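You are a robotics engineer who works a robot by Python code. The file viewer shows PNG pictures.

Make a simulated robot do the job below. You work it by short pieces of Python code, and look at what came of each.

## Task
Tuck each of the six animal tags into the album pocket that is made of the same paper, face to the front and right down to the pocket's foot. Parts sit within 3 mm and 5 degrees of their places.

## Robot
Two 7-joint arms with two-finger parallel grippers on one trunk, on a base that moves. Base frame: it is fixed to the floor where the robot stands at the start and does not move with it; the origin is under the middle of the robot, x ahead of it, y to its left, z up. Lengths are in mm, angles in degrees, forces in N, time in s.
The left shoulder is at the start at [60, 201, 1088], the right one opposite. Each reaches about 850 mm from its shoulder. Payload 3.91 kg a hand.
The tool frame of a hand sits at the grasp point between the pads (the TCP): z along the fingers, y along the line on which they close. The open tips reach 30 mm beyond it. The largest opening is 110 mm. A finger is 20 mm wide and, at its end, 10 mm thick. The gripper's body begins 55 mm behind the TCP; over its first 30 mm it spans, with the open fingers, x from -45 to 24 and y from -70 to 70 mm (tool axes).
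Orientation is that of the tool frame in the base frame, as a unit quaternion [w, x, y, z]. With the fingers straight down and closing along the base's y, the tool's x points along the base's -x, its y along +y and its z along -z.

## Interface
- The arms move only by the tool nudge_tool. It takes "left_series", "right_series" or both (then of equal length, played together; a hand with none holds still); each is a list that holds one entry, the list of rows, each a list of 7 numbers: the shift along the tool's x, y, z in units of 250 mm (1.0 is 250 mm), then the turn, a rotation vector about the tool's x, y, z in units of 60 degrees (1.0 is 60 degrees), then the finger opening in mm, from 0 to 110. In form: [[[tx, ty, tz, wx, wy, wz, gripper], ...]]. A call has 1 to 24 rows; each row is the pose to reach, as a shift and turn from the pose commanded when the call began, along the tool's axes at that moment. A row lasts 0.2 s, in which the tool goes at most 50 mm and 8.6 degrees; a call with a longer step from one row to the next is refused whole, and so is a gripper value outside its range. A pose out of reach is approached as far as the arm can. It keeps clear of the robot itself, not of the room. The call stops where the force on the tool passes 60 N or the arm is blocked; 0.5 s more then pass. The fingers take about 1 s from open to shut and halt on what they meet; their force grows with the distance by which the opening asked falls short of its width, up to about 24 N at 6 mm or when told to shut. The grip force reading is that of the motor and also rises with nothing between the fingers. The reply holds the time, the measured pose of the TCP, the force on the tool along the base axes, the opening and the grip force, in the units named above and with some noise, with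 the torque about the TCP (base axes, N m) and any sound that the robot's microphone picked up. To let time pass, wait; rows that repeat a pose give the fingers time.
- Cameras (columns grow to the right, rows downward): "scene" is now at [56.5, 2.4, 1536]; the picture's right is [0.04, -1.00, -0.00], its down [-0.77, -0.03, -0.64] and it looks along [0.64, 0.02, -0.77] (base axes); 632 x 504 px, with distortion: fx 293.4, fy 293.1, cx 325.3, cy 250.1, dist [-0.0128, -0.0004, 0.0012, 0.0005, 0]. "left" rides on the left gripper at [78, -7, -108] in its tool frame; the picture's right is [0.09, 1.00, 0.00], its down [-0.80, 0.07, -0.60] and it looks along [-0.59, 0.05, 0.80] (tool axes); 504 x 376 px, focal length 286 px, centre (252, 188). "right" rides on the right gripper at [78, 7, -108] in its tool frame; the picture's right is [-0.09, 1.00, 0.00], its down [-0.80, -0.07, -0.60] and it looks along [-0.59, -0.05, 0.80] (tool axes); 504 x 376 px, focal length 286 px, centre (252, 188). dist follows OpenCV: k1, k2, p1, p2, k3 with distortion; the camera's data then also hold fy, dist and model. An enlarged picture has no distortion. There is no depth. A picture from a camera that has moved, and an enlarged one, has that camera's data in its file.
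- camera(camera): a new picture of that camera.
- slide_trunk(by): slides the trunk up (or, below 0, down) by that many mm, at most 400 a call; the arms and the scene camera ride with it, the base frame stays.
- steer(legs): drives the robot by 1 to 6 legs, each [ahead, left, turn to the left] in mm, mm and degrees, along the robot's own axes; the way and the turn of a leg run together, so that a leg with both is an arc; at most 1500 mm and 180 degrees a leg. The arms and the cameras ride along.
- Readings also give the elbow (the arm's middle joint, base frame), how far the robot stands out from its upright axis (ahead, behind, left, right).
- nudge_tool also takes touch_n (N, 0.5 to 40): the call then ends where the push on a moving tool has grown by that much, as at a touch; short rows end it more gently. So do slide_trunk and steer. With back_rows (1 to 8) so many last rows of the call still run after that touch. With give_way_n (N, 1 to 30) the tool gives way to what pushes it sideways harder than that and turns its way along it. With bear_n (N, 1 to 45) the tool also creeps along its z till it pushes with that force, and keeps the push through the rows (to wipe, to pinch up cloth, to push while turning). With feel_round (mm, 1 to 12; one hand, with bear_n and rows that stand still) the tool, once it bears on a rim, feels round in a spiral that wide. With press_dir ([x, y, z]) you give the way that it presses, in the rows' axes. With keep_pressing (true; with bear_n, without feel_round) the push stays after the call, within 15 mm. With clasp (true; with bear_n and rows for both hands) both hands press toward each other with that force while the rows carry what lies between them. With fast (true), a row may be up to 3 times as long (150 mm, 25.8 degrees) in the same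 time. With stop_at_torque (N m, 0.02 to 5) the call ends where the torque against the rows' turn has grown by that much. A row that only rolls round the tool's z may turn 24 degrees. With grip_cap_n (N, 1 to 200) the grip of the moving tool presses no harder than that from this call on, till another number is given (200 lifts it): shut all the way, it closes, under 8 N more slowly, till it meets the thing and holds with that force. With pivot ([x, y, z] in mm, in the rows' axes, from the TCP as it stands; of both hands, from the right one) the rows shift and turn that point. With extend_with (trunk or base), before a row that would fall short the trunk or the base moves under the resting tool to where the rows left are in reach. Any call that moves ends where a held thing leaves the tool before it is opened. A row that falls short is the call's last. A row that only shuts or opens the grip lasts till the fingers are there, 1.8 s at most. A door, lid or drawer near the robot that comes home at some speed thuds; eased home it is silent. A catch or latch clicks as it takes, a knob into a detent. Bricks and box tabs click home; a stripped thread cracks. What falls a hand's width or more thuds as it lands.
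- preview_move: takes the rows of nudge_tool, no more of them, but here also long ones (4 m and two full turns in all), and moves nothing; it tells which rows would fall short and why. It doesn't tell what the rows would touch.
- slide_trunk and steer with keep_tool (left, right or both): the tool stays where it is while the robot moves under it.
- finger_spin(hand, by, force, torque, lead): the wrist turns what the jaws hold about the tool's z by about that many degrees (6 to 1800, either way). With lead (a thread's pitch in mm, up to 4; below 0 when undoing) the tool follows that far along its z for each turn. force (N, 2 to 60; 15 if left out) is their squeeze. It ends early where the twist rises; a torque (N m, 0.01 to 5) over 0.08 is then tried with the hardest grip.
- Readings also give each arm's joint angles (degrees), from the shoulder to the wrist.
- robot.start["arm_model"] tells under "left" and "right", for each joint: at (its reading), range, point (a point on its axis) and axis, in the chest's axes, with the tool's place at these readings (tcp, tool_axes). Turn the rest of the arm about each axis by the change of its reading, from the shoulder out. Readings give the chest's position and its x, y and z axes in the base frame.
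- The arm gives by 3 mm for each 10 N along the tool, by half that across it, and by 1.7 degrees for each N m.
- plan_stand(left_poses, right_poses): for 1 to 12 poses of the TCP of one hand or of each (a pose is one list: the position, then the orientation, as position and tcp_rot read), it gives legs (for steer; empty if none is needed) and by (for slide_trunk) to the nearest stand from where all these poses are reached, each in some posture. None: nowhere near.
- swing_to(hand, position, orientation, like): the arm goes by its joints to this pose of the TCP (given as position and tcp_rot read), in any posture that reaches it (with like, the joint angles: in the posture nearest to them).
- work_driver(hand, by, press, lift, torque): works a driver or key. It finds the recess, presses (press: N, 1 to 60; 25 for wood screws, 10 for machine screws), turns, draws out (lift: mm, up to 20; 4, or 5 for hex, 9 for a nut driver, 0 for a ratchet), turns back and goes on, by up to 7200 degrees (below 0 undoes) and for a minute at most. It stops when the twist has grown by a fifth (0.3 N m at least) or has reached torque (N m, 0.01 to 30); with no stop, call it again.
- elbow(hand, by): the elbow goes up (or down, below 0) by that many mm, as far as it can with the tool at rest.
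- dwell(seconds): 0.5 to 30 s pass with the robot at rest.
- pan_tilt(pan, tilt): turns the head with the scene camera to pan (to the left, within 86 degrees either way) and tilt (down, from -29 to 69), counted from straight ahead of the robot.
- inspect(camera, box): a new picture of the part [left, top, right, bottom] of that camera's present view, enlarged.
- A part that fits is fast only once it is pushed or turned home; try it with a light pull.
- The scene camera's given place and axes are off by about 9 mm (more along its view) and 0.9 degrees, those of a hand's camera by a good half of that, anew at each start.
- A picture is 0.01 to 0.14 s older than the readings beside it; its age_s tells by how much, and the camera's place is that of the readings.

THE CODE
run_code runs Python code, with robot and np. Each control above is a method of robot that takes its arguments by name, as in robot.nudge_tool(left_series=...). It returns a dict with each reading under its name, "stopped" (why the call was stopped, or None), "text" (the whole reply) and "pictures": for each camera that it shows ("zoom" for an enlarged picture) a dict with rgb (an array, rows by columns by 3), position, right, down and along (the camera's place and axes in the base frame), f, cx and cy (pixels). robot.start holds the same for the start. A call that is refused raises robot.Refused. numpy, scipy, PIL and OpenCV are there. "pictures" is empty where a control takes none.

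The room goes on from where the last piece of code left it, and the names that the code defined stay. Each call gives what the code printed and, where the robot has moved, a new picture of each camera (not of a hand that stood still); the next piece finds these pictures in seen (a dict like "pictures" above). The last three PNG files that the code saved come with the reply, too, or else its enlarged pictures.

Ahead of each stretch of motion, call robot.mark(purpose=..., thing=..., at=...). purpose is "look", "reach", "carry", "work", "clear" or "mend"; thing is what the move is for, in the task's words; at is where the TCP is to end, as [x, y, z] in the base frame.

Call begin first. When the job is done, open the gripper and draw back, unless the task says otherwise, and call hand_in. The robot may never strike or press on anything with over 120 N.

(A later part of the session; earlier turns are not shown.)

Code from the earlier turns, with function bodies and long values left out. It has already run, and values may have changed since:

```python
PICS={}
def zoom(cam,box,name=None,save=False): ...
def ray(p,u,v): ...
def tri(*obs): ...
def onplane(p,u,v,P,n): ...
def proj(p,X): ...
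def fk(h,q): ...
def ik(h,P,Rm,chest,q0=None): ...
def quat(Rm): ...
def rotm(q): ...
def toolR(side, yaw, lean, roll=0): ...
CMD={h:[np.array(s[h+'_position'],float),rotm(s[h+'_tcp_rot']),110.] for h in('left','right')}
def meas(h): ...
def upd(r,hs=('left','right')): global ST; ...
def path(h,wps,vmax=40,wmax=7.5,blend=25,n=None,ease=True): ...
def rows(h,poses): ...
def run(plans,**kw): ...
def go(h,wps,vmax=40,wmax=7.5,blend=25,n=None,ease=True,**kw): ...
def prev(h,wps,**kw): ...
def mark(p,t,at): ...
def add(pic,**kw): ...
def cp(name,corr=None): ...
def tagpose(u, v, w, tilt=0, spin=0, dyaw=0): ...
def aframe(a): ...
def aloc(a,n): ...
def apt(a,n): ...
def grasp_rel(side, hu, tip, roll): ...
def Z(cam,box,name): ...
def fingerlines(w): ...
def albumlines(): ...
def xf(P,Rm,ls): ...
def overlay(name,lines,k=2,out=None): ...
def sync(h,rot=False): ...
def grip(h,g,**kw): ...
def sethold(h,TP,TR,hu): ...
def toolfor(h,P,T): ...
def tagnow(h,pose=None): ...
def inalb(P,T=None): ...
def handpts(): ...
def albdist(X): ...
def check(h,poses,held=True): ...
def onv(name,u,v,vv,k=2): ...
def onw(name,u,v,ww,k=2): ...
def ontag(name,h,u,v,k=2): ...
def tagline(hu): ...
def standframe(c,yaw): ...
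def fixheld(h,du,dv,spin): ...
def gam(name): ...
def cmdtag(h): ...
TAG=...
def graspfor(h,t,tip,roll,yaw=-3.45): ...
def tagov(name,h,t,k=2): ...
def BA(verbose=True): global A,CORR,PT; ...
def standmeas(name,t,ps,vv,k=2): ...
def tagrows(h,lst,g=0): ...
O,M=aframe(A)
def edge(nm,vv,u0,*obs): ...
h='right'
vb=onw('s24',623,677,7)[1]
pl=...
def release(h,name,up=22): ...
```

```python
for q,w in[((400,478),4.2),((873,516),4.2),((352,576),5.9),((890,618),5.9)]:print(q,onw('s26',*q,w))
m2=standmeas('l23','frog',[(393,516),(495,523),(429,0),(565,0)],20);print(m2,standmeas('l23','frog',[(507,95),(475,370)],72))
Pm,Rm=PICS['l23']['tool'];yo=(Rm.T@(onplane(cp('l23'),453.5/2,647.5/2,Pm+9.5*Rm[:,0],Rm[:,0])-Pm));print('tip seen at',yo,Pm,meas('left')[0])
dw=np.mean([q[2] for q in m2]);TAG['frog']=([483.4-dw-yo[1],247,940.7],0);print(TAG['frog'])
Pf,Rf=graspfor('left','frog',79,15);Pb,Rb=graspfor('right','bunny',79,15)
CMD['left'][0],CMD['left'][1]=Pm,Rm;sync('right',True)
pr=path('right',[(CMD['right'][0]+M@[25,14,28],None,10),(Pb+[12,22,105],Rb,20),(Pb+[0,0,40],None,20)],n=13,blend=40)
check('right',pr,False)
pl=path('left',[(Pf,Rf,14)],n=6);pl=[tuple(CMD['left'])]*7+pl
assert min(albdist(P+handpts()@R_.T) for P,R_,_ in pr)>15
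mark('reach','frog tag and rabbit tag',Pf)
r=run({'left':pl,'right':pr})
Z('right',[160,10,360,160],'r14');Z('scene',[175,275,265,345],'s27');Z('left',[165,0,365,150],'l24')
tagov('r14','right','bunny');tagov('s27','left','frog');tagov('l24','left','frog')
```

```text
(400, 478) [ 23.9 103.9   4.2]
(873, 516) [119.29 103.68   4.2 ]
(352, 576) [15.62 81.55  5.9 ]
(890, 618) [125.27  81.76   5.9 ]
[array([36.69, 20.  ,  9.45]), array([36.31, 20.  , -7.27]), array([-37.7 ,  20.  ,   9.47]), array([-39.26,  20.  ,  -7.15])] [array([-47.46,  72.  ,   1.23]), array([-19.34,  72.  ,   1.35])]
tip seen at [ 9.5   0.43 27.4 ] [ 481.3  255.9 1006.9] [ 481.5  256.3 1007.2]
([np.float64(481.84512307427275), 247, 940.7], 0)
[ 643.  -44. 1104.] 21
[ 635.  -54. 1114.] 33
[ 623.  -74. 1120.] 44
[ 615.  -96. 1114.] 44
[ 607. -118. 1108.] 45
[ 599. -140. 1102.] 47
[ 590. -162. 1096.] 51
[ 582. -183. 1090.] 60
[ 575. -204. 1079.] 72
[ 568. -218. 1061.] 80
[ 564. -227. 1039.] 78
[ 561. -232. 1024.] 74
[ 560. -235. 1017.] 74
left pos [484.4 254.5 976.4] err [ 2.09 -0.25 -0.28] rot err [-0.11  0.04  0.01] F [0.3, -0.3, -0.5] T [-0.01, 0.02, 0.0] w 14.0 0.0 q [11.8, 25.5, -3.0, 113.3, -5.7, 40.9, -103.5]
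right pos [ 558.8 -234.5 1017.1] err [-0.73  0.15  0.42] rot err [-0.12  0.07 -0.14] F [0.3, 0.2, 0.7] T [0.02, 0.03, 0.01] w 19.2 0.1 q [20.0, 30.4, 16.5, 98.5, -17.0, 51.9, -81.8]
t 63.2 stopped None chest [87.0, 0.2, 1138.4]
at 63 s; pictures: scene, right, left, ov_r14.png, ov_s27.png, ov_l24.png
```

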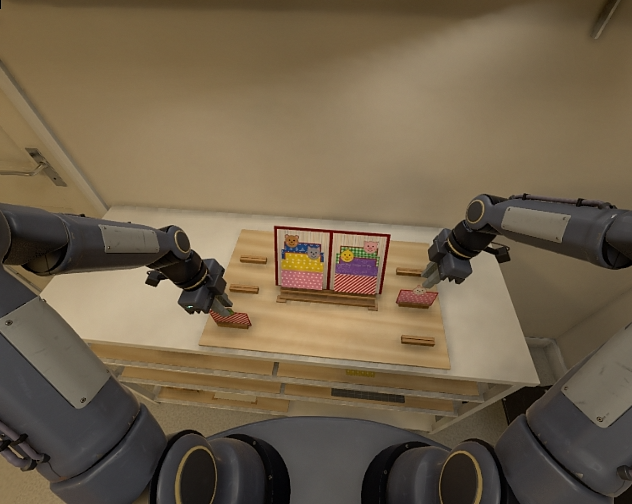

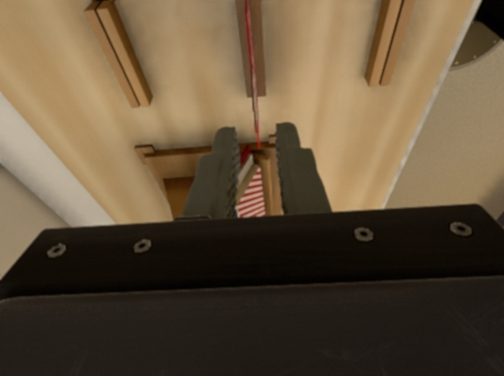

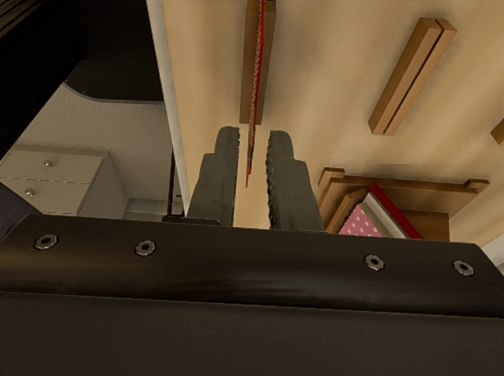

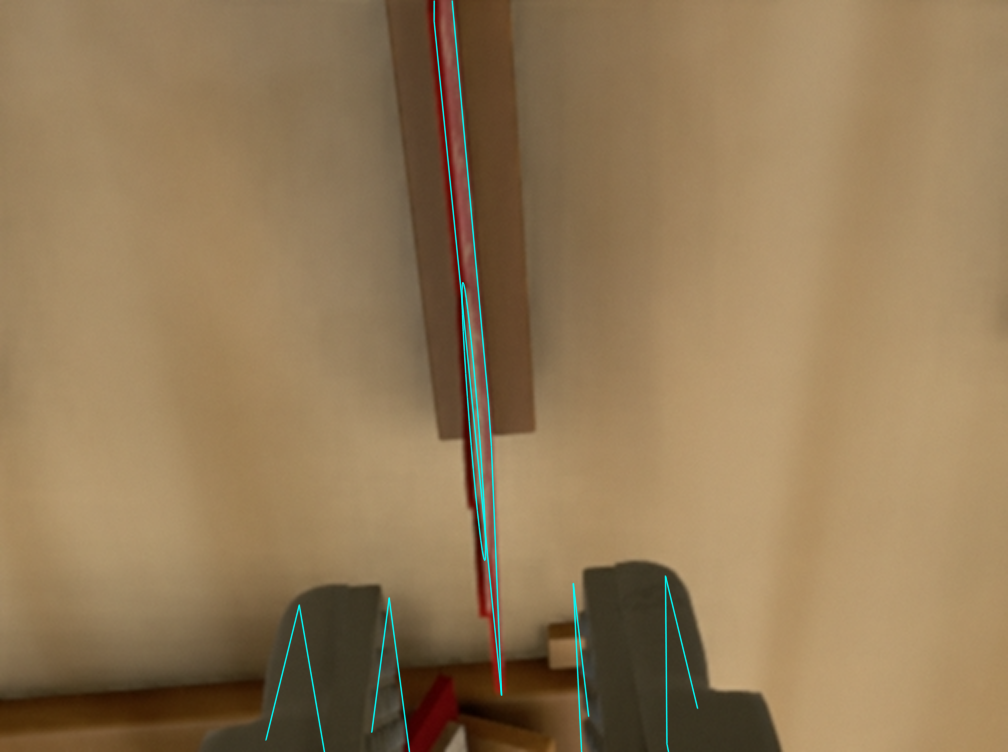

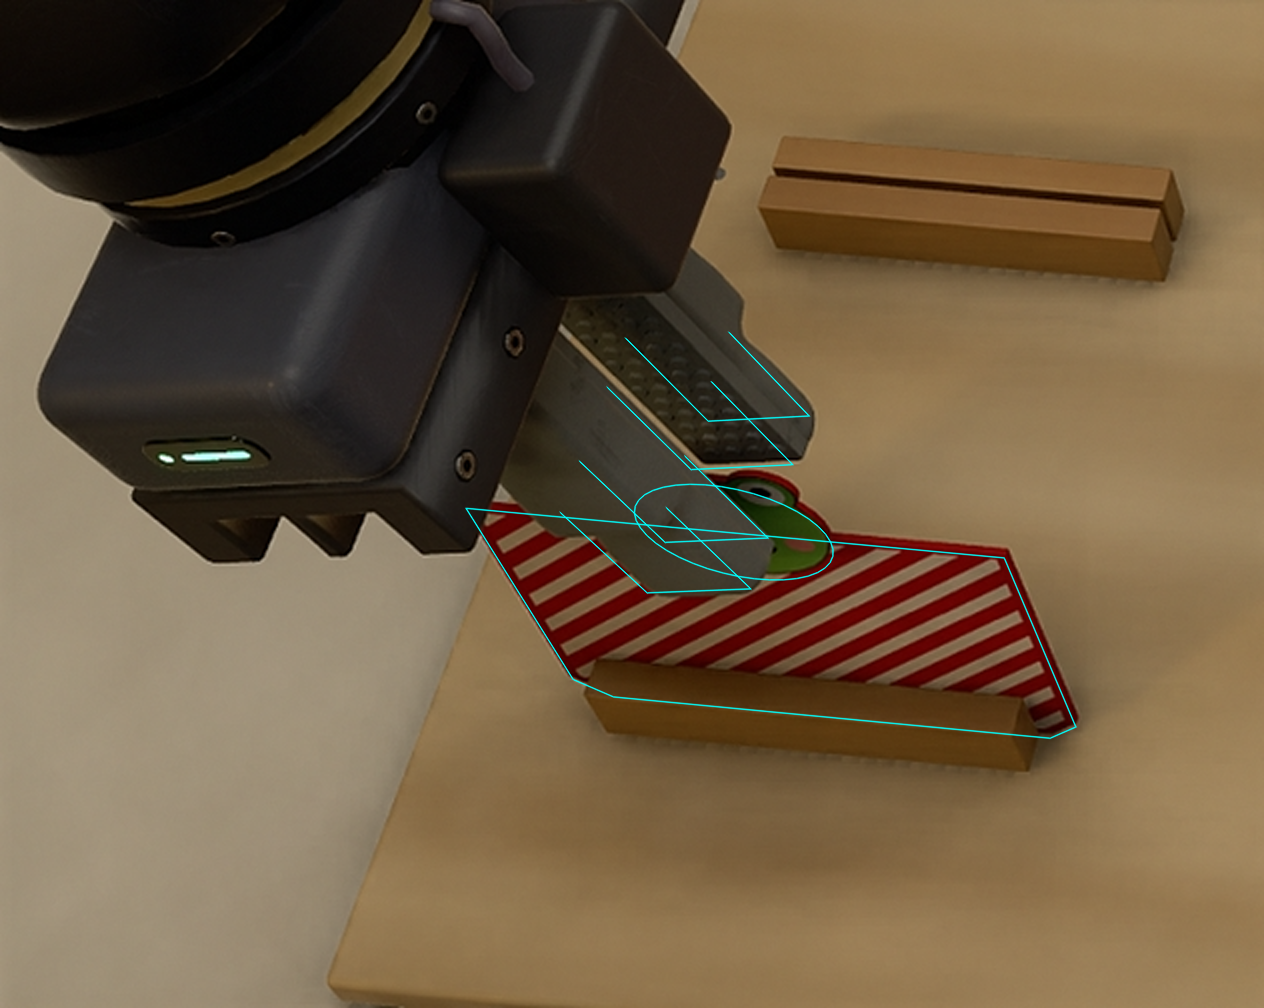

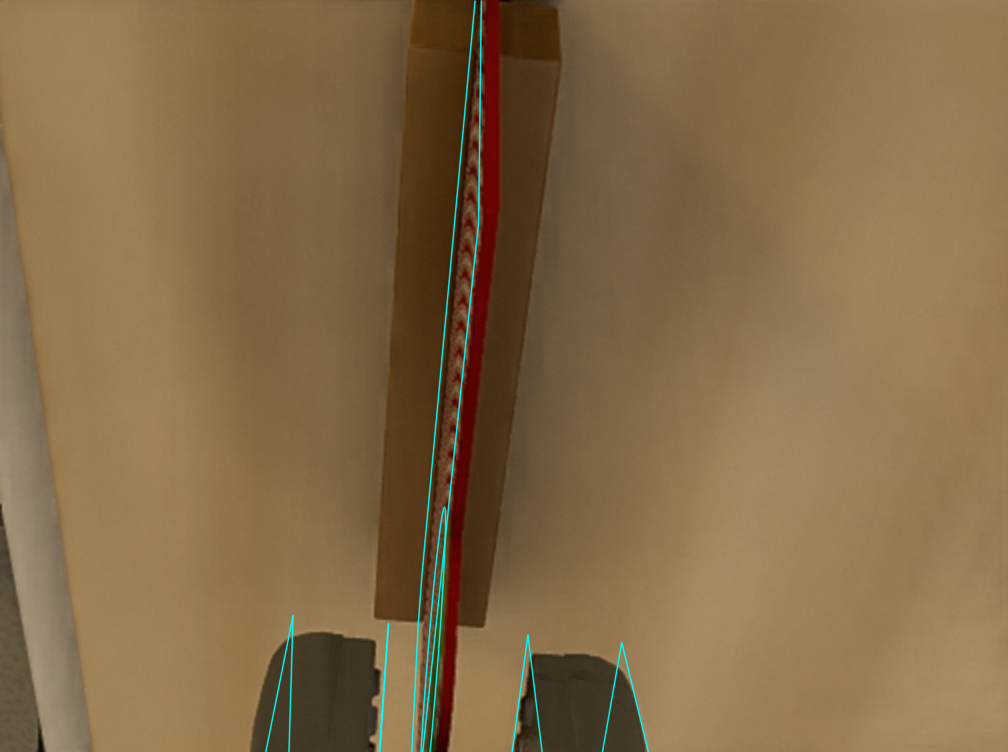

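```python
h='left'
Pn=CMD[h][0]+[-1.2,0,0]
mark('reach','frog tag',Pn)
r=run({h:[(Pn,CMD[h][1],14),(Pn,CMD[h][1],0)]})
TAG['frog']=([483.2,247.3,940.7],0)
sethold(h,*standframe(TAG['frog'][0],-3.45),0)
sync(h)
wps=[(CMD[h][0]+[0,0,62],None,0),(*toolfor(h,*tagpose(35,66,42,13)),0),(*toolfor(h,*tagpose(70.9,61,9.8,10)),0)]
pl=path(h,wps,vmax=28,blend=28);check(h,pl)
print(robot.preview_move(left_series=[rows(h,pl)])['text'])
```

```text
left pos [482.7 255.3 977.6] err [1.59 0.55 0.92] rot err [0.05 0.06 0.17] F [-0.8, 0.2, 0.5] T [0.01, 0.01, -0.05] w 0.0 23.3 q [11.9, 25.3, -3.1, 113.4, -5.7, 41.0, -103.6]
t 63.9 stopped None chest [87.0, 0.2, 1138.4]
held [ -7.96 108.9    0.  ] 14.95549184149924 tip [-0.21 79.92  0.  ]
[483. 255. 987.] 126 [482. 247. 878.] 121
[ 483.  255. 1005.] 132 [482. 247. 896.] 121
[ 485.  251. 1031.] 138 [484. 243. 922.] 122
[ 493.  230. 1044.] 125 [491. 222. 935.] 111
[ 503.  205. 1048.] 110 [499. 197. 939.] 97
[ 513.  180. 1051.] 98 [507. 172. 943.] 89
[ 523.  155. 1055.] 86 [515. 148. 947.] 82
[ 534.  130. 1059.] 74 [523. 123. 951.] 75
[ 544.  106. 1063.] 65 [531.  98. 955.] 68
[ 554.   81. 1067.] 60 [539.  74. 959.] 61
[ 564.   56. 1071.] 57 [547.  49. 963.] 54
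[ 574.   31. 1075.] 57 [555.  24. 967.] 47
[ 584.    6. 1079.] 56 [563.  -0. 972.] 41
[ 595.  -18. 1080.] 48 [572. -25. 973.] 32
[ 610.  -40. 1074.] 32 [584. -46. 968.] 17
[ 621.  -53. 1067.] 20 [593. -59. 961.] 6
[ 626.  -59. 1063.] 13 [597. -66. 958.] 1
every row is in reach
at 64 s; pictures: scene, left
```

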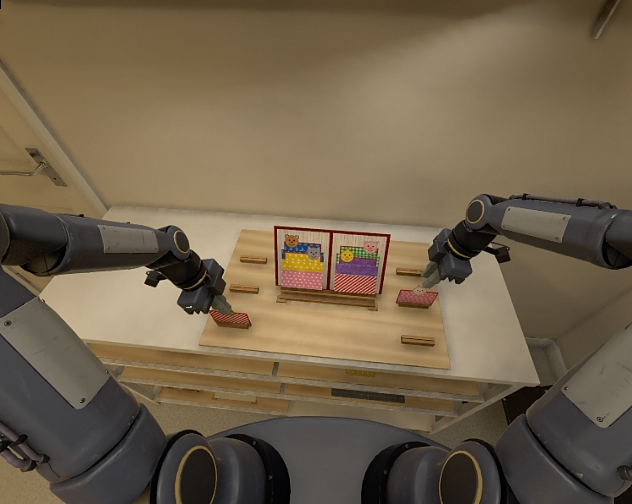

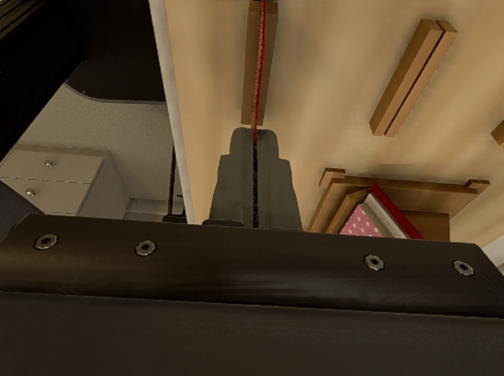

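```python
mark('carry','frog tag',pl[-1][0])
r=run({h:pl});print(inalb(*tagnow(h)))
Z('left',[218,0,302,63],'l25');gam('l25');Z('left',[212,62,302,129],'l26');gam('l26');Z('scene',[316,226,396,298],'s28');gam('s28')
```

```text
left pos [ 626.4  -60.5 1063.7] err [ 0.52 -1.16  0.23] rot err [-0.03 -0.14  0.37] F [-0.3, 0.3, -1.2] T [-0.02, -0.01, 0.03] w 0.0 23.2 q [-22.4, 61.6, 4.1, 51.8, -2.1, 82.5, -63.0]
t 68.3 stopped None chest [87.3, -0.6, 1140.1]
(array([72.25, 61.53,  9.05]), array([ 0.36, 10.14,  0.18]))
at 68 s; pictures: scene, left, l25.png, l26.png, s28.png
```

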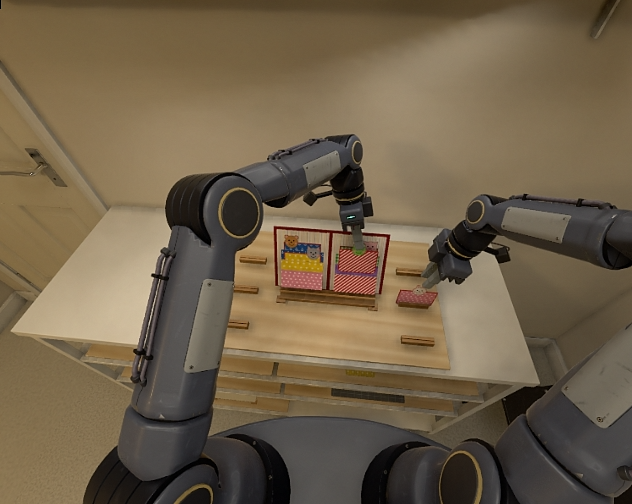

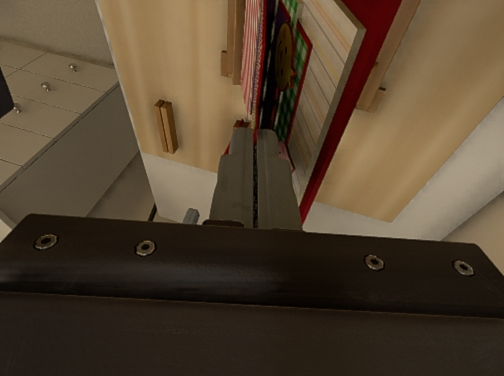

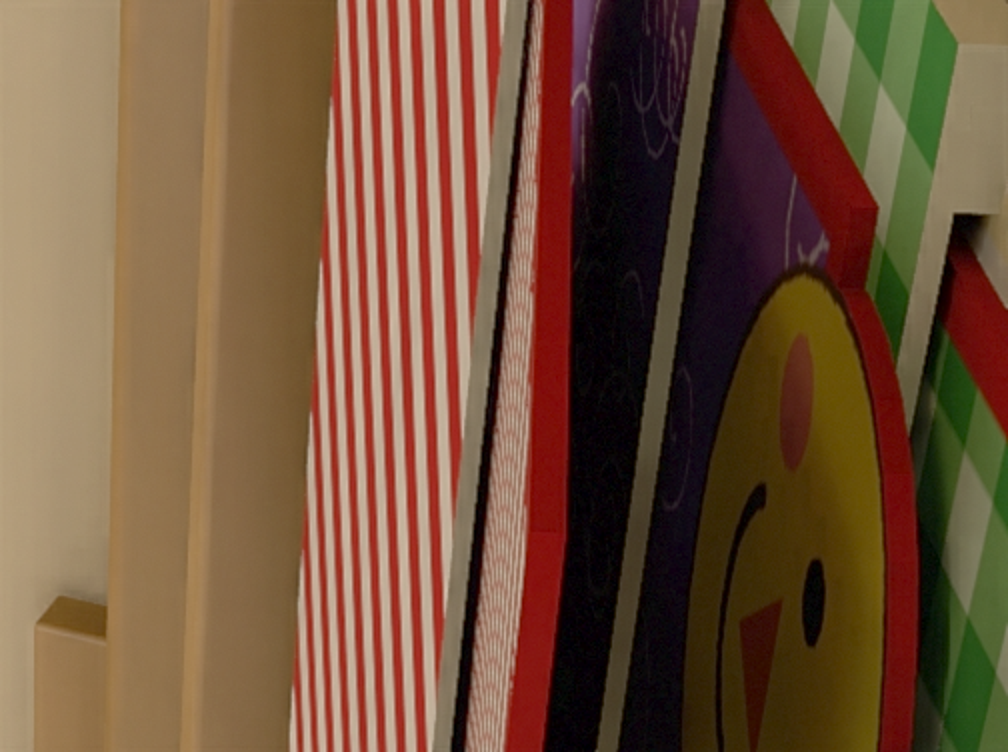

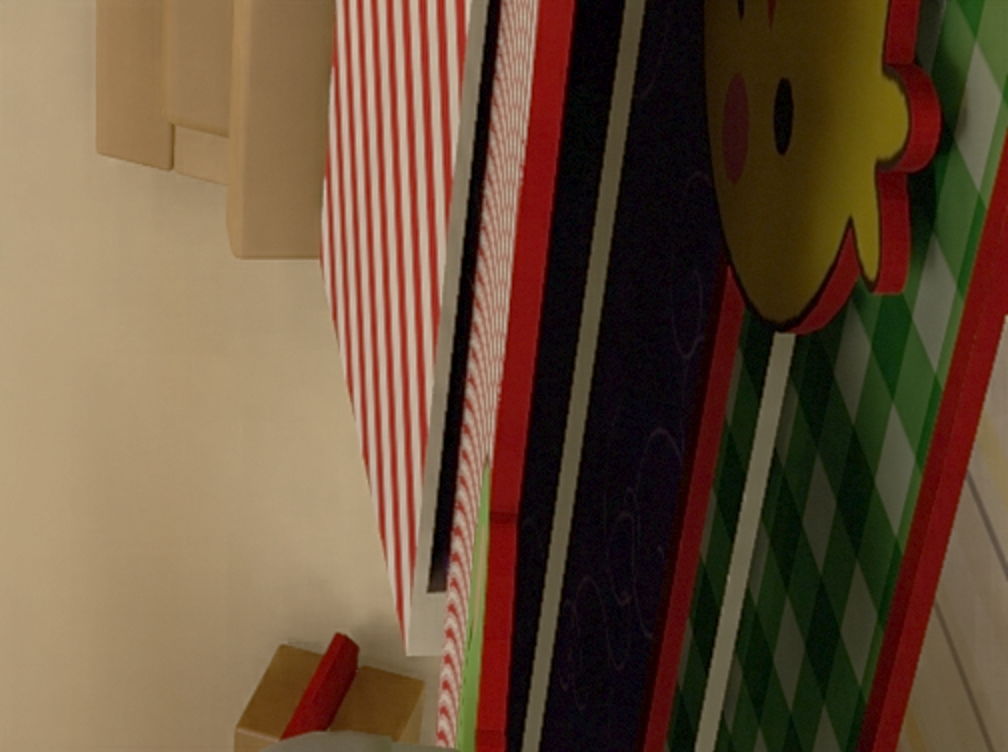

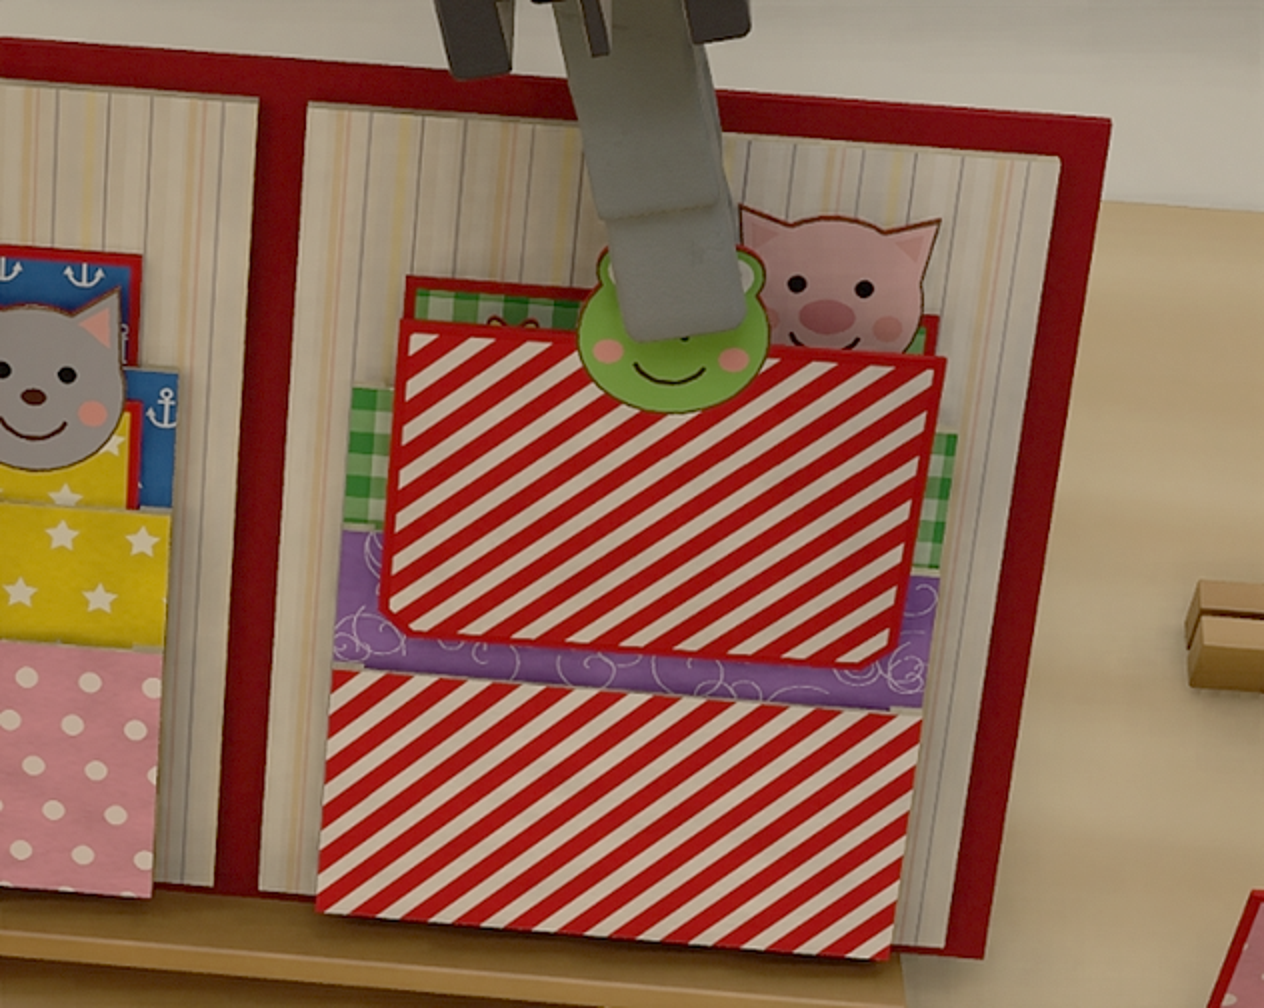

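```python
for q,w in[((400,319),21.5),((946,358),21.5),((379,607),10),((898,645),10),((404,636),9),((861,669),9),((331,670),8.8),((920,716),8.8)]:print(q,onw('s28',*q,w))
vb=onw('s28',632,652.5,9)[1]
edge('tag',vb,71,('l25',530,30),('l25',464,752),('l26',502,0),('l26',448,560))
edge('red',54,71,('l25',507,0),('l25',431,752),('l26',471,0),('l26',406,655))
edge('tagtop',vb+71,40,('l25',527,533),('l25',504,752),('l26',538,0),('l26',491,460))
edge('purple',81.8,71,('l25',700,0),('l25',595,752),('l26',624,0),('l26',520,752))
print(vb,cmdtag(h))
```

```text
(400, 319) [ 23.75 132.55  21.5 ]
(946, 358) [119.12 133.03  21.5 ]
(379, 607) [23.66 68.33 10.  ]
(898, 645) [119.11  69.05  10.  ]
(404, 636) [28.67 62.07  9.  ]
(861, 669) [113.11  62.84   9.  ]
(331, 670) [15.56 53.46  8.8 ]
(920, 716) [125.04  53.8    8.8 ]
tag w at centre 9.48 slope -0.70 deg u [ 33.  70.  69. 111.] res [ 0.05 -0.02 -0.07  0.04]
red w at centre 9.57 slope 0.07 deg u [ 35.  74.  74. 126.] res [-0.02  0.04 -0.   -0.02]
tagtop w at centre 23.62 slope -0.64 deg u [24. 32. 31. 52.] res [-0.01 -0.01  0.03 -0.  ]
purple w at centre 6.84 slope 0.13 deg u [ 25.  60.  59. 112.] res [-0.02 -0.    0.03 -0.01]
62.45068597750977 (array([70.9, 61. ,  9.8]), array([-0., 10., -0.]))
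at 68 s; pictures: none, as the robot has not moved
```

```python
pl=tagrows(h,[(70.5,59.3,9.0,9.8,-.15,-.4),(70,56.8,8.1,9.5,-.3,-.8),(70,54.3,7.95,9.4,-.3,-.8),(70,51.8,7.95,9.3,-.3,-.8),(70,49.3,7.95,9.2,-.3,-.8),(70,47.6,7.95,9.0,-.3,-.8)])
mark('carry','frog tag',pl[-1][0])
r=run({h:pl},touch_n=3);print(inalb(*tagnow(h)))
Z('left',[218,0,302,63],'l27');gam('l27');Z('left',[195,62,375,197],'l28');gam('l28');Z('scene',[316,226,396,298],'s29');gam('s29')
```

```text
left pos [ 625.1  -59.7 1050.4] err [ 1.23 -1.04  0.37] rot err [ 0.1  -0.01  0.36] F [0.6, 0.4, -1.0] T [-0.02, 0.01, -0.02] w 0.0 22.4 q [-21.8, 62.9, 4.3, 51.8, -2.2, 82.6, -64.0]
t 69.9 stopped None chest [87.2, -0.6, 1140.1]
(array([70.97, 48.49,  6.88]), array([-0.42,  9.  , -0.24]))
at 70 s; pictures: scene, left, l27.png, l28.png, s29.png
```

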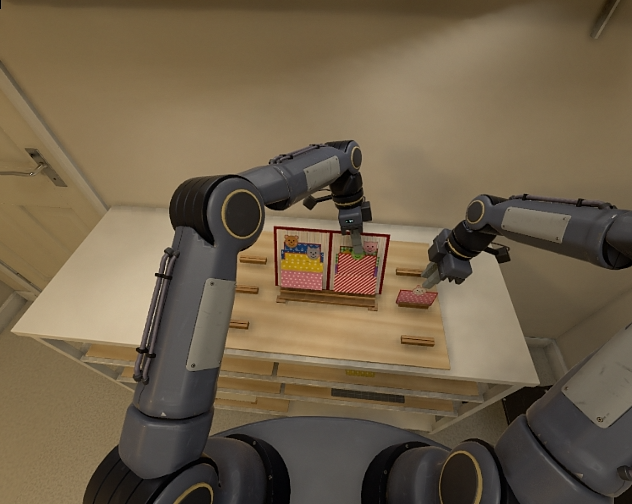

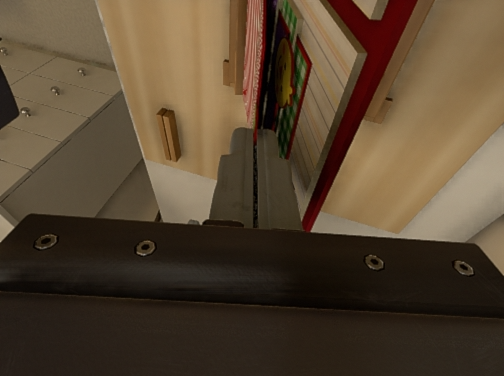

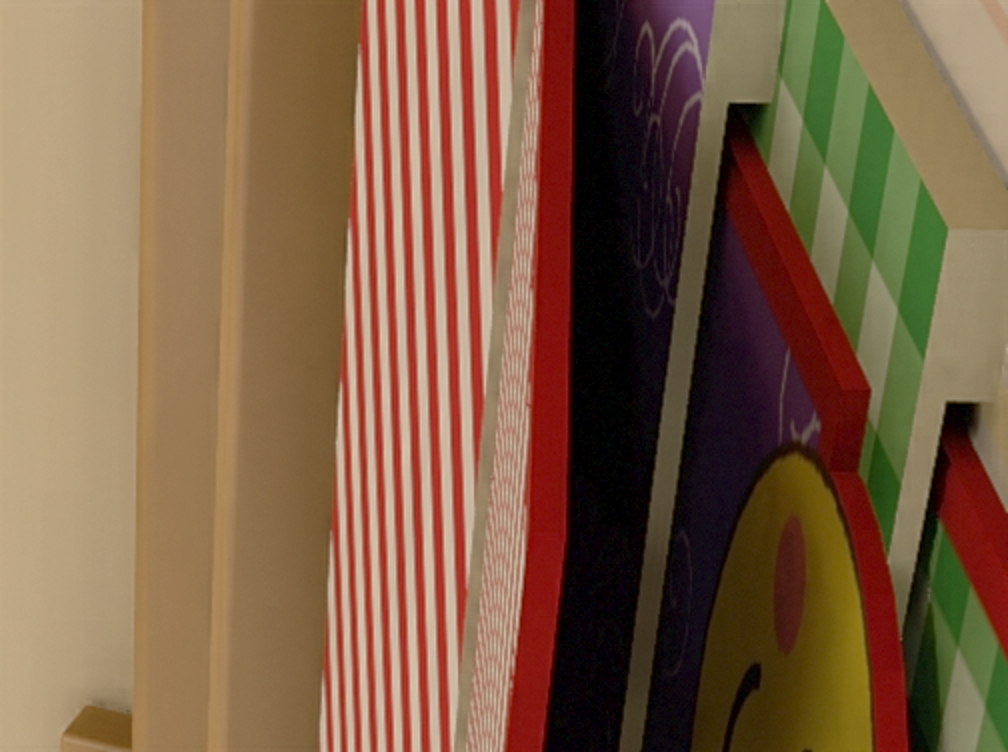

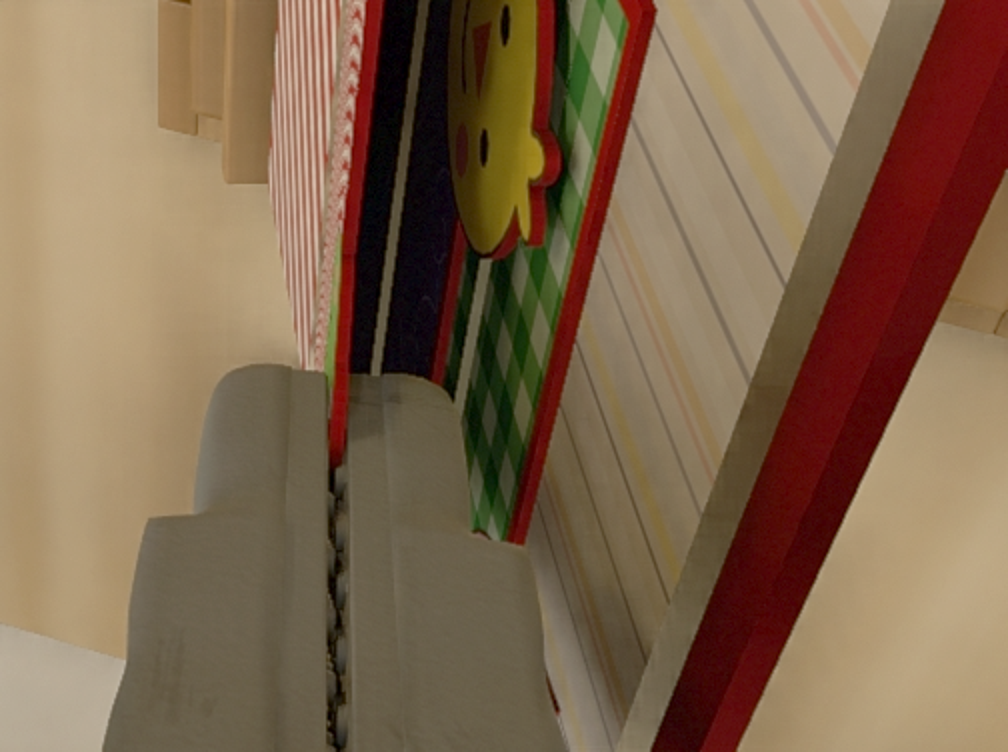

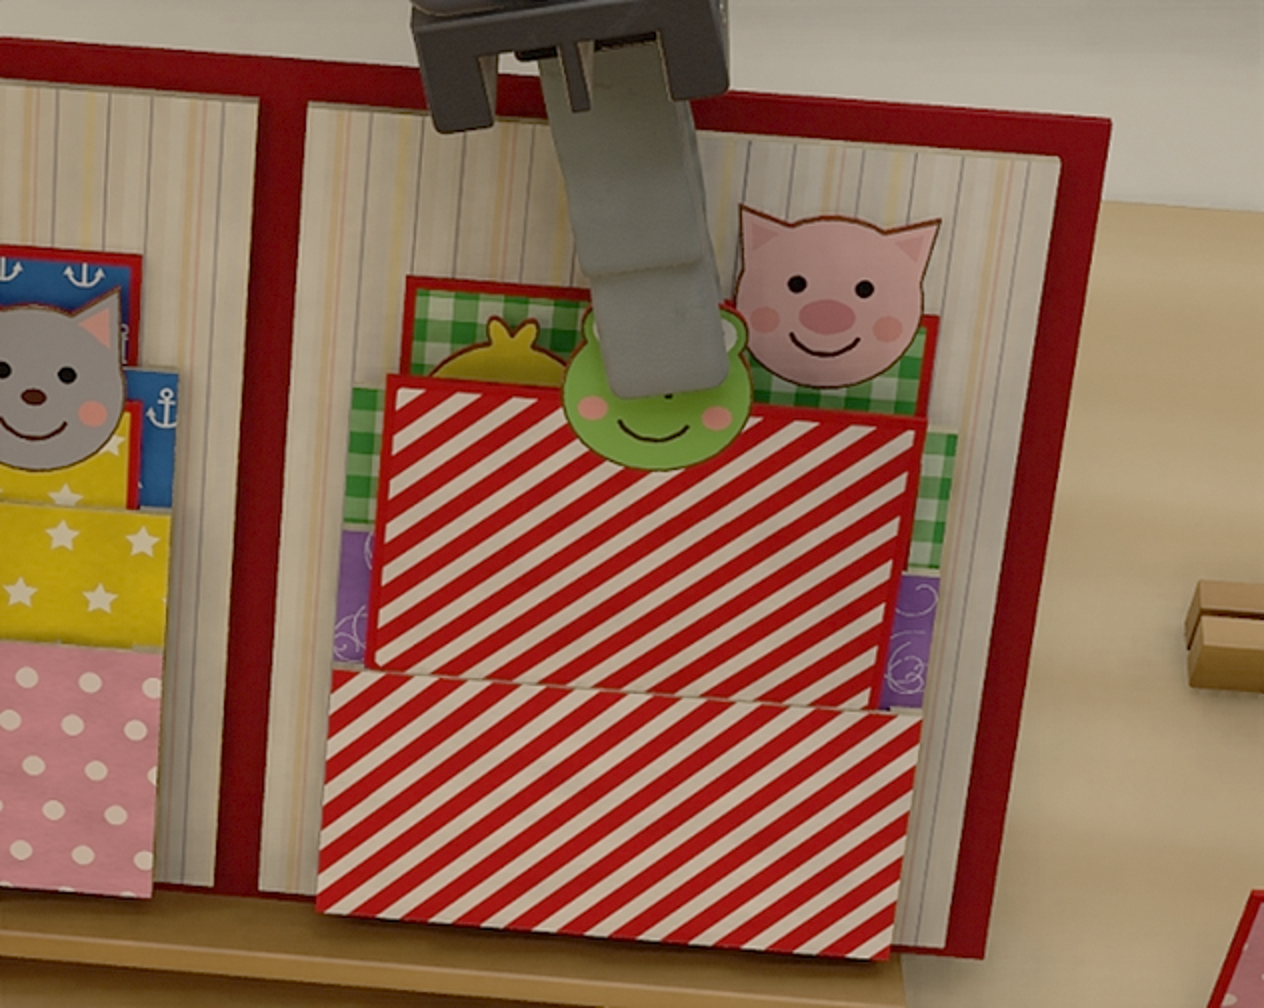

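```python
r=release(h,'frog tag',24)
Z('scene',[318,218,398,298],'s30');gam('s30')
```

```text
left pos [ 626.2  -59.5 1049.5] err [ 2.33 -0.84 -0.53] rot err [0.18 0.05 0.26] F [1.3, -0.1, -1.0] T [-0.02, -0.03, 0.02] w 6.6 0.8 q [-21.8, 63.0, 4.3, 51.5, -2.2, 82.7, -63.9]
t 70.7 stopped None chest [87.5, -0.6, 1140.1]
left pos [ 631.4  -53.8 1072.1] err [ 0.71 -0.88 -0.21] rot err [0.18 0.05 0.26] F [0.5, 0.2, -0.8] T [0.05, -0.02, -0.02] w 6.3 0.0 q [-21.8, 62.5, 4.4, 48.3, -2.2, 86.6, -64.0]
t 71.8 stopped None chest [87.3, -0.6, 1140.1]
at 72 s; pictures: scene, left, s30.png
```

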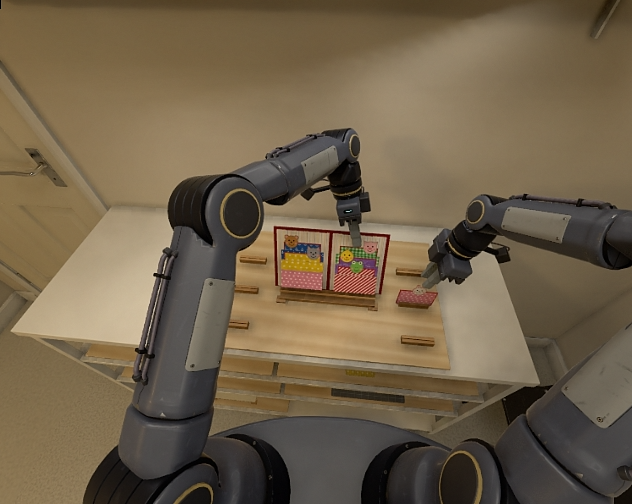

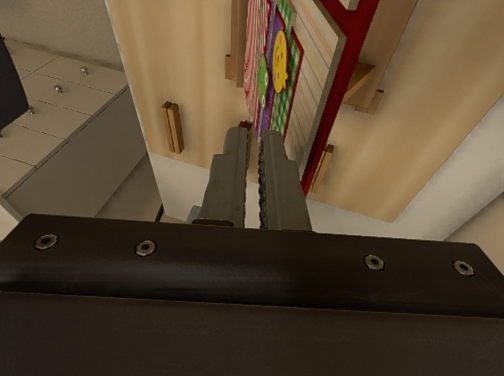

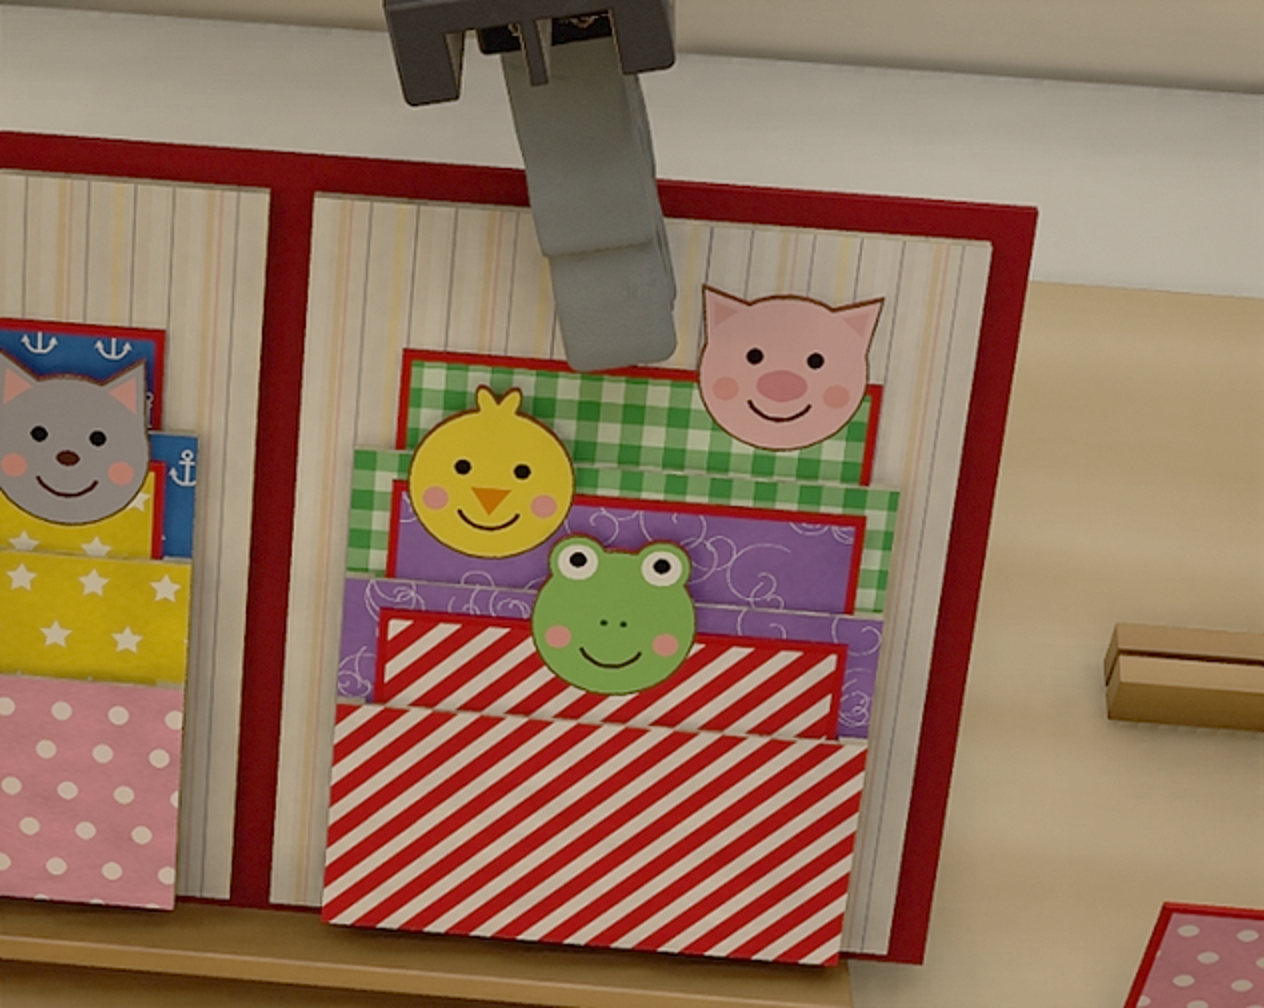

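```python
for q,w in[((380,607),7.2),((847,645),7.2),((336,705),8.8),((866,745),8.8),((322,922),8.8),((837,965),8.8)]:print(q,onw('s30',*q,w))
m2=standmeas('r14','bunny',[(439,439),(535,431),(386,0),(511,0)],20);print(m2)
Pm,Rm=PICS['r14']['tool'];print(Pm,meas('right')[0])
Pb,Rb=graspfor('right','bunny',79,15)
CMD['right'][0]=(Pm+meas('right')[0])/2
pl=path('left',[(CMD['left'][0]+M@[-14,22,42],None,8),([480,290,1130],toolR(1,-3.4,0),70)],n=15,blend=35)
check('left',pl,False)
pr=path('right',[(Pb,Rb,14)],n=7);pr=[tuple(CMD['right'])]*8+pr
mark('reach','rabbit tag',Pb)
r=run({'left':pl,'right':pr})
Z('right',[160,10,360,160],'r15');Z('scene',[380,255,470,325],'s31')
tagov('r15','right','bunny');tagov('s31','right','bunny')
```

```text
(380, 607) [23.32 76.1   7.2 ]
(847, 645) [118.72  75.88   7.2 ]
(336, 705) [15.71 53.14  8.8 ]
(866, 745) [125.09  53.81   8.8 ]
(322, 922) [15.86 -0.3   8.8 ]
(837, 965) [125.44  -0.23   8.8 ]
[array([-35.84,  20.  ,  -8.32]), array([-35.94,  20.  ,   8.14]), array([32.07, 20.  , -8.2 ]), array([30.44, 20.  ,  8.55])]
[ 558.8 -234.5 1017.1] [ 557.9 -235.6 1017.4]
[ 625.  -50. 1080.] 22
[ 614.  -43. 1095.] 39
[ 598.  -23. 1110.] 61
[ 587.    6. 1113.] 72
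[ 576.   34. 1114.] 84
[ 565.   62. 1116.] 95
[ 555.   91. 1118.] 106
[ 544.  119. 1120.] 115
[ 533.  148. 1121.] 127
[ 523.  176. 1123.] 138
[ 512.  205. 1125.] 149
[ 501.  233. 1127.] 162
[ 491.  262. 1128.] 180
[ 484.  281. 1129.] 193
[ 480.  290. 1130.] 200
left pos [ 478.7  288.4 1129.5] err [-1.3 -1.6 -0.5] rot err [0.17 0.16 0.32] F [-0.9, 0.6, -0.3] T [-0.02, 0.03, -0.06] w 68.5 0.0 q [-2.7, 7.8, -5.7, 105.1, -21.1, 67.5, -87.8]
right pos [ 559.9 -234.4  976.8] err [0.37 0.25 0.12] rot err [-0.29 -0.09 -0.16] F [-0.3, -0.6, 0.3] T [-0.03, -0.02, 0.03] w 15.7 0.1 q [20.3, 35.1, 14.9, 99.5, -19.2, 46.0, -81.4]
t 75.8 stopped None chest [86.2, -0.2, 1139.6]
at 76 s; pictures: scene, right, left, ov_r15.png, ov_s31.png
```

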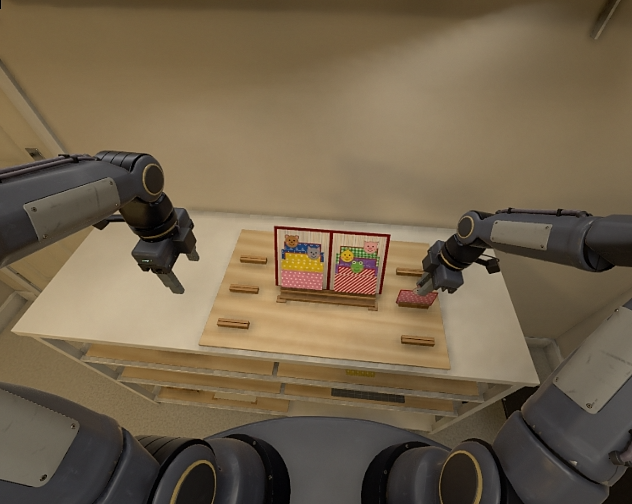

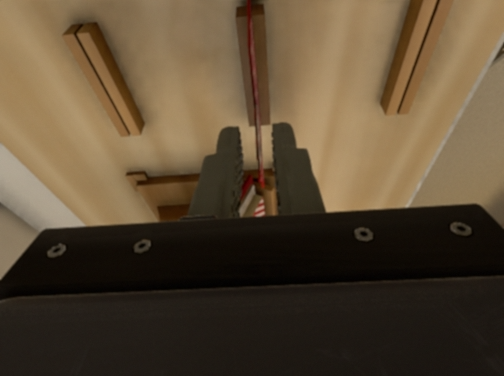

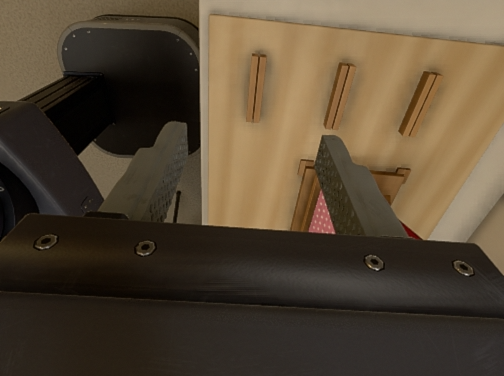

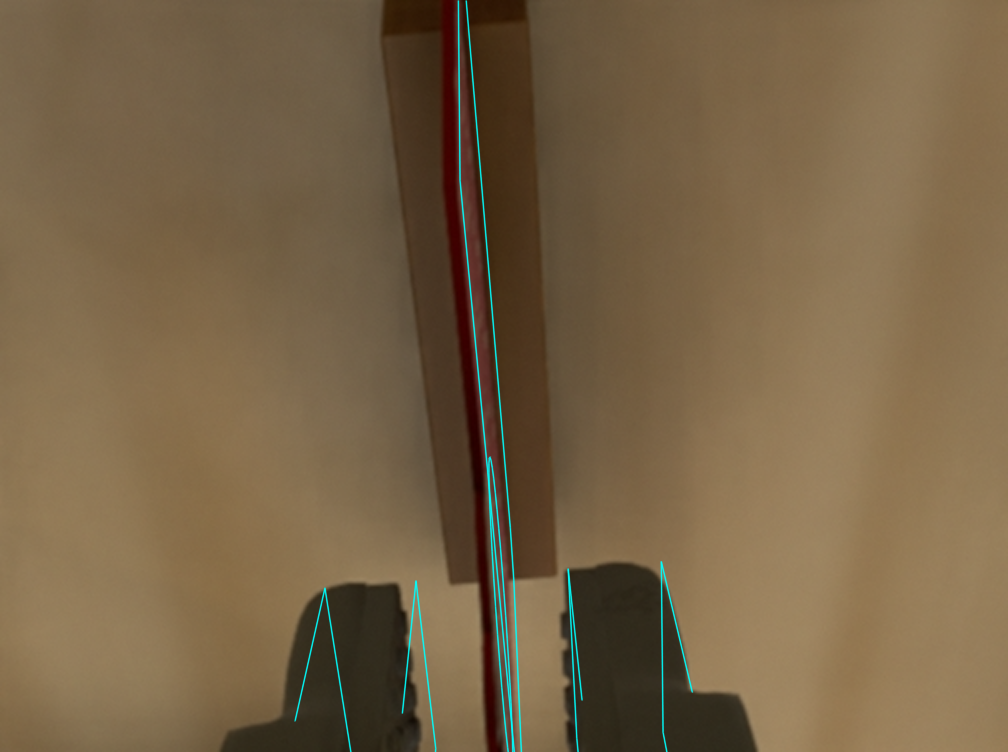

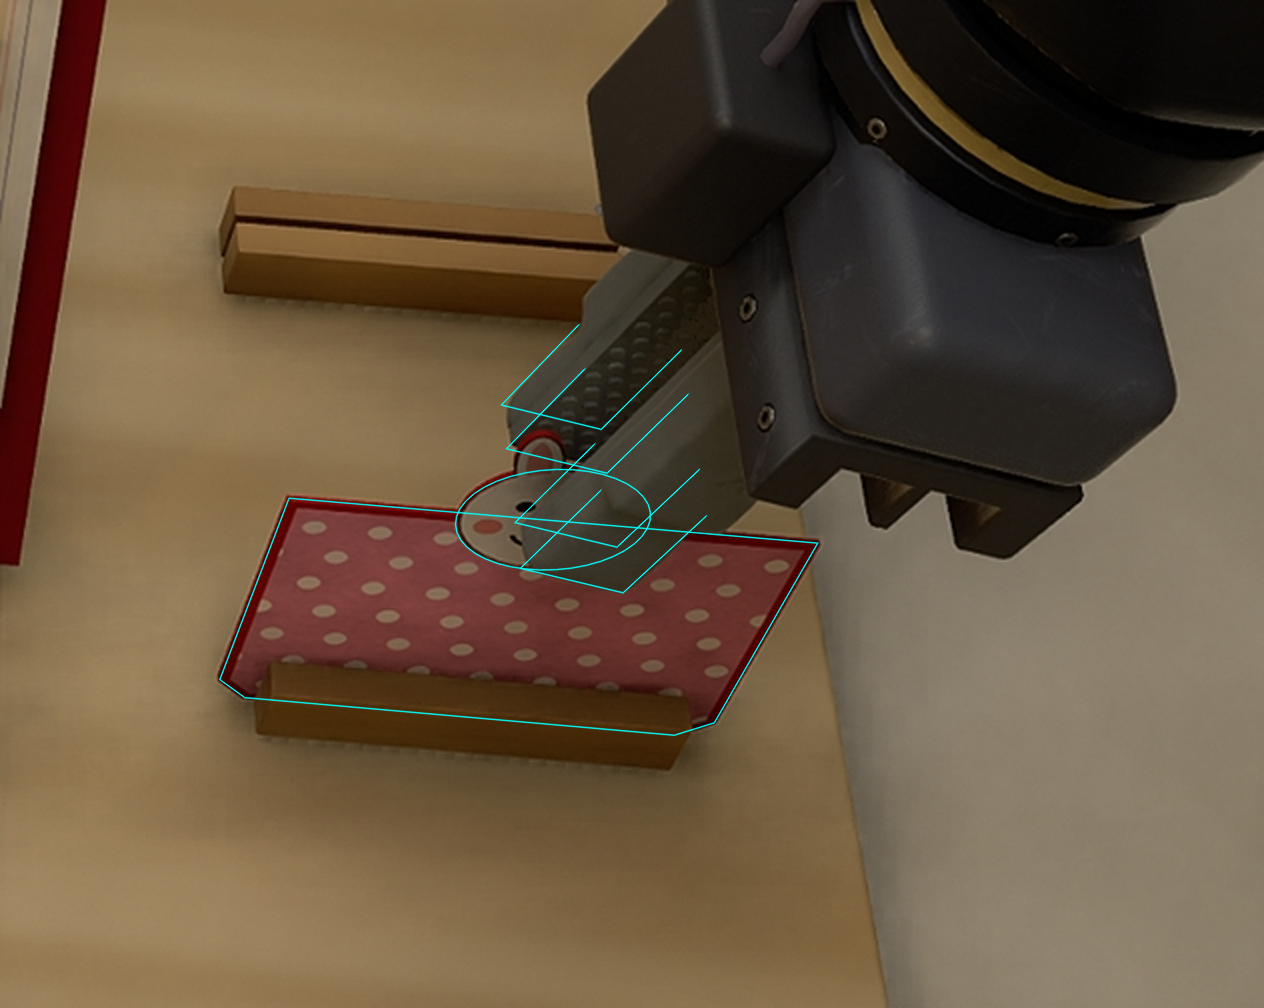

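```python
h='right'
mark('reach','rabbit tag',CMD[h][0])
r=grip(h,0)
sethold(h,*standframe(TAG['bunny'][0],-3.45),0)
wps=[(CMD[h][0]+[0,0,80],None,0),(*toolfor(h,*tagpose(-35,66,36,12)),0),(*toolfor(h,*tagpose(-70.9,61,10.3,9.7)),0)]
pl=path(h,wps,vmax=28,blend=38);check(h,pl)
print(robot.preview_move(right_series=[rows(h,pl)])['text'])
```

```text
right pos [ 559.5 -234.5  977.2] err [-0.03  0.15  0.52] rot err [-0.36  0.16 -0.13] F [-0.3, 0.4, 1.4] T [0.0, 0.12, 0.02] w 0.2 24.6 q [20.3, 35.1, 14.9, 99.4, -19.1, 46.3, -81.5]
t 76.6 stopped None chest [86.0, -0.2, 1139.6]
held [  7.62 108.5    0.  ] 14.628279218788277 tip [ 0.04 79.47  0.  ]
[ 560. -235.  986.] 68 [ 560. -226.  877.] 42
[ 560. -235. 1004.] 70 [ 560. -226.  896.] 42
[ 560. -233. 1031.] 79 [ 560. -225.  923.] 45
[ 562. -219. 1053.] 82 [ 561. -210.  945.] 40
[ 567. -193. 1060.] 65 [ 563. -184.  952.] 31
[ 571. -166. 1063.] 54 [ 566. -157.  954.] 23
[ 576. -139. 1065.] 47 [ 568. -130.  957.] 23
[ 581. -112. 1067.] 43 [ 570. -103.  959.] 24
[ 585.  -85. 1070.] 43 [572. -76. 962.] 24
[ 590.  -58. 1072.] 44 [574. -49. 965.] 25
[ 595.  -31. 1074.] 45 [577. -22. 967.] 26
[ 599.   -4. 1076.] 44 [579.   5. 970.] 26
[ 605.   23. 1078.] 41 [582.  32. 972.] 26
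[ 617.   47. 1073.] 30 [592.  56. 967.] 16
[ 628.   60. 1066.] 19 [601.  69. 961.] 6
[ 633.   67. 1063.] 13 [605.  76. 958.] 1
every row is in reach
at 77 s; pictures: scene, right
```

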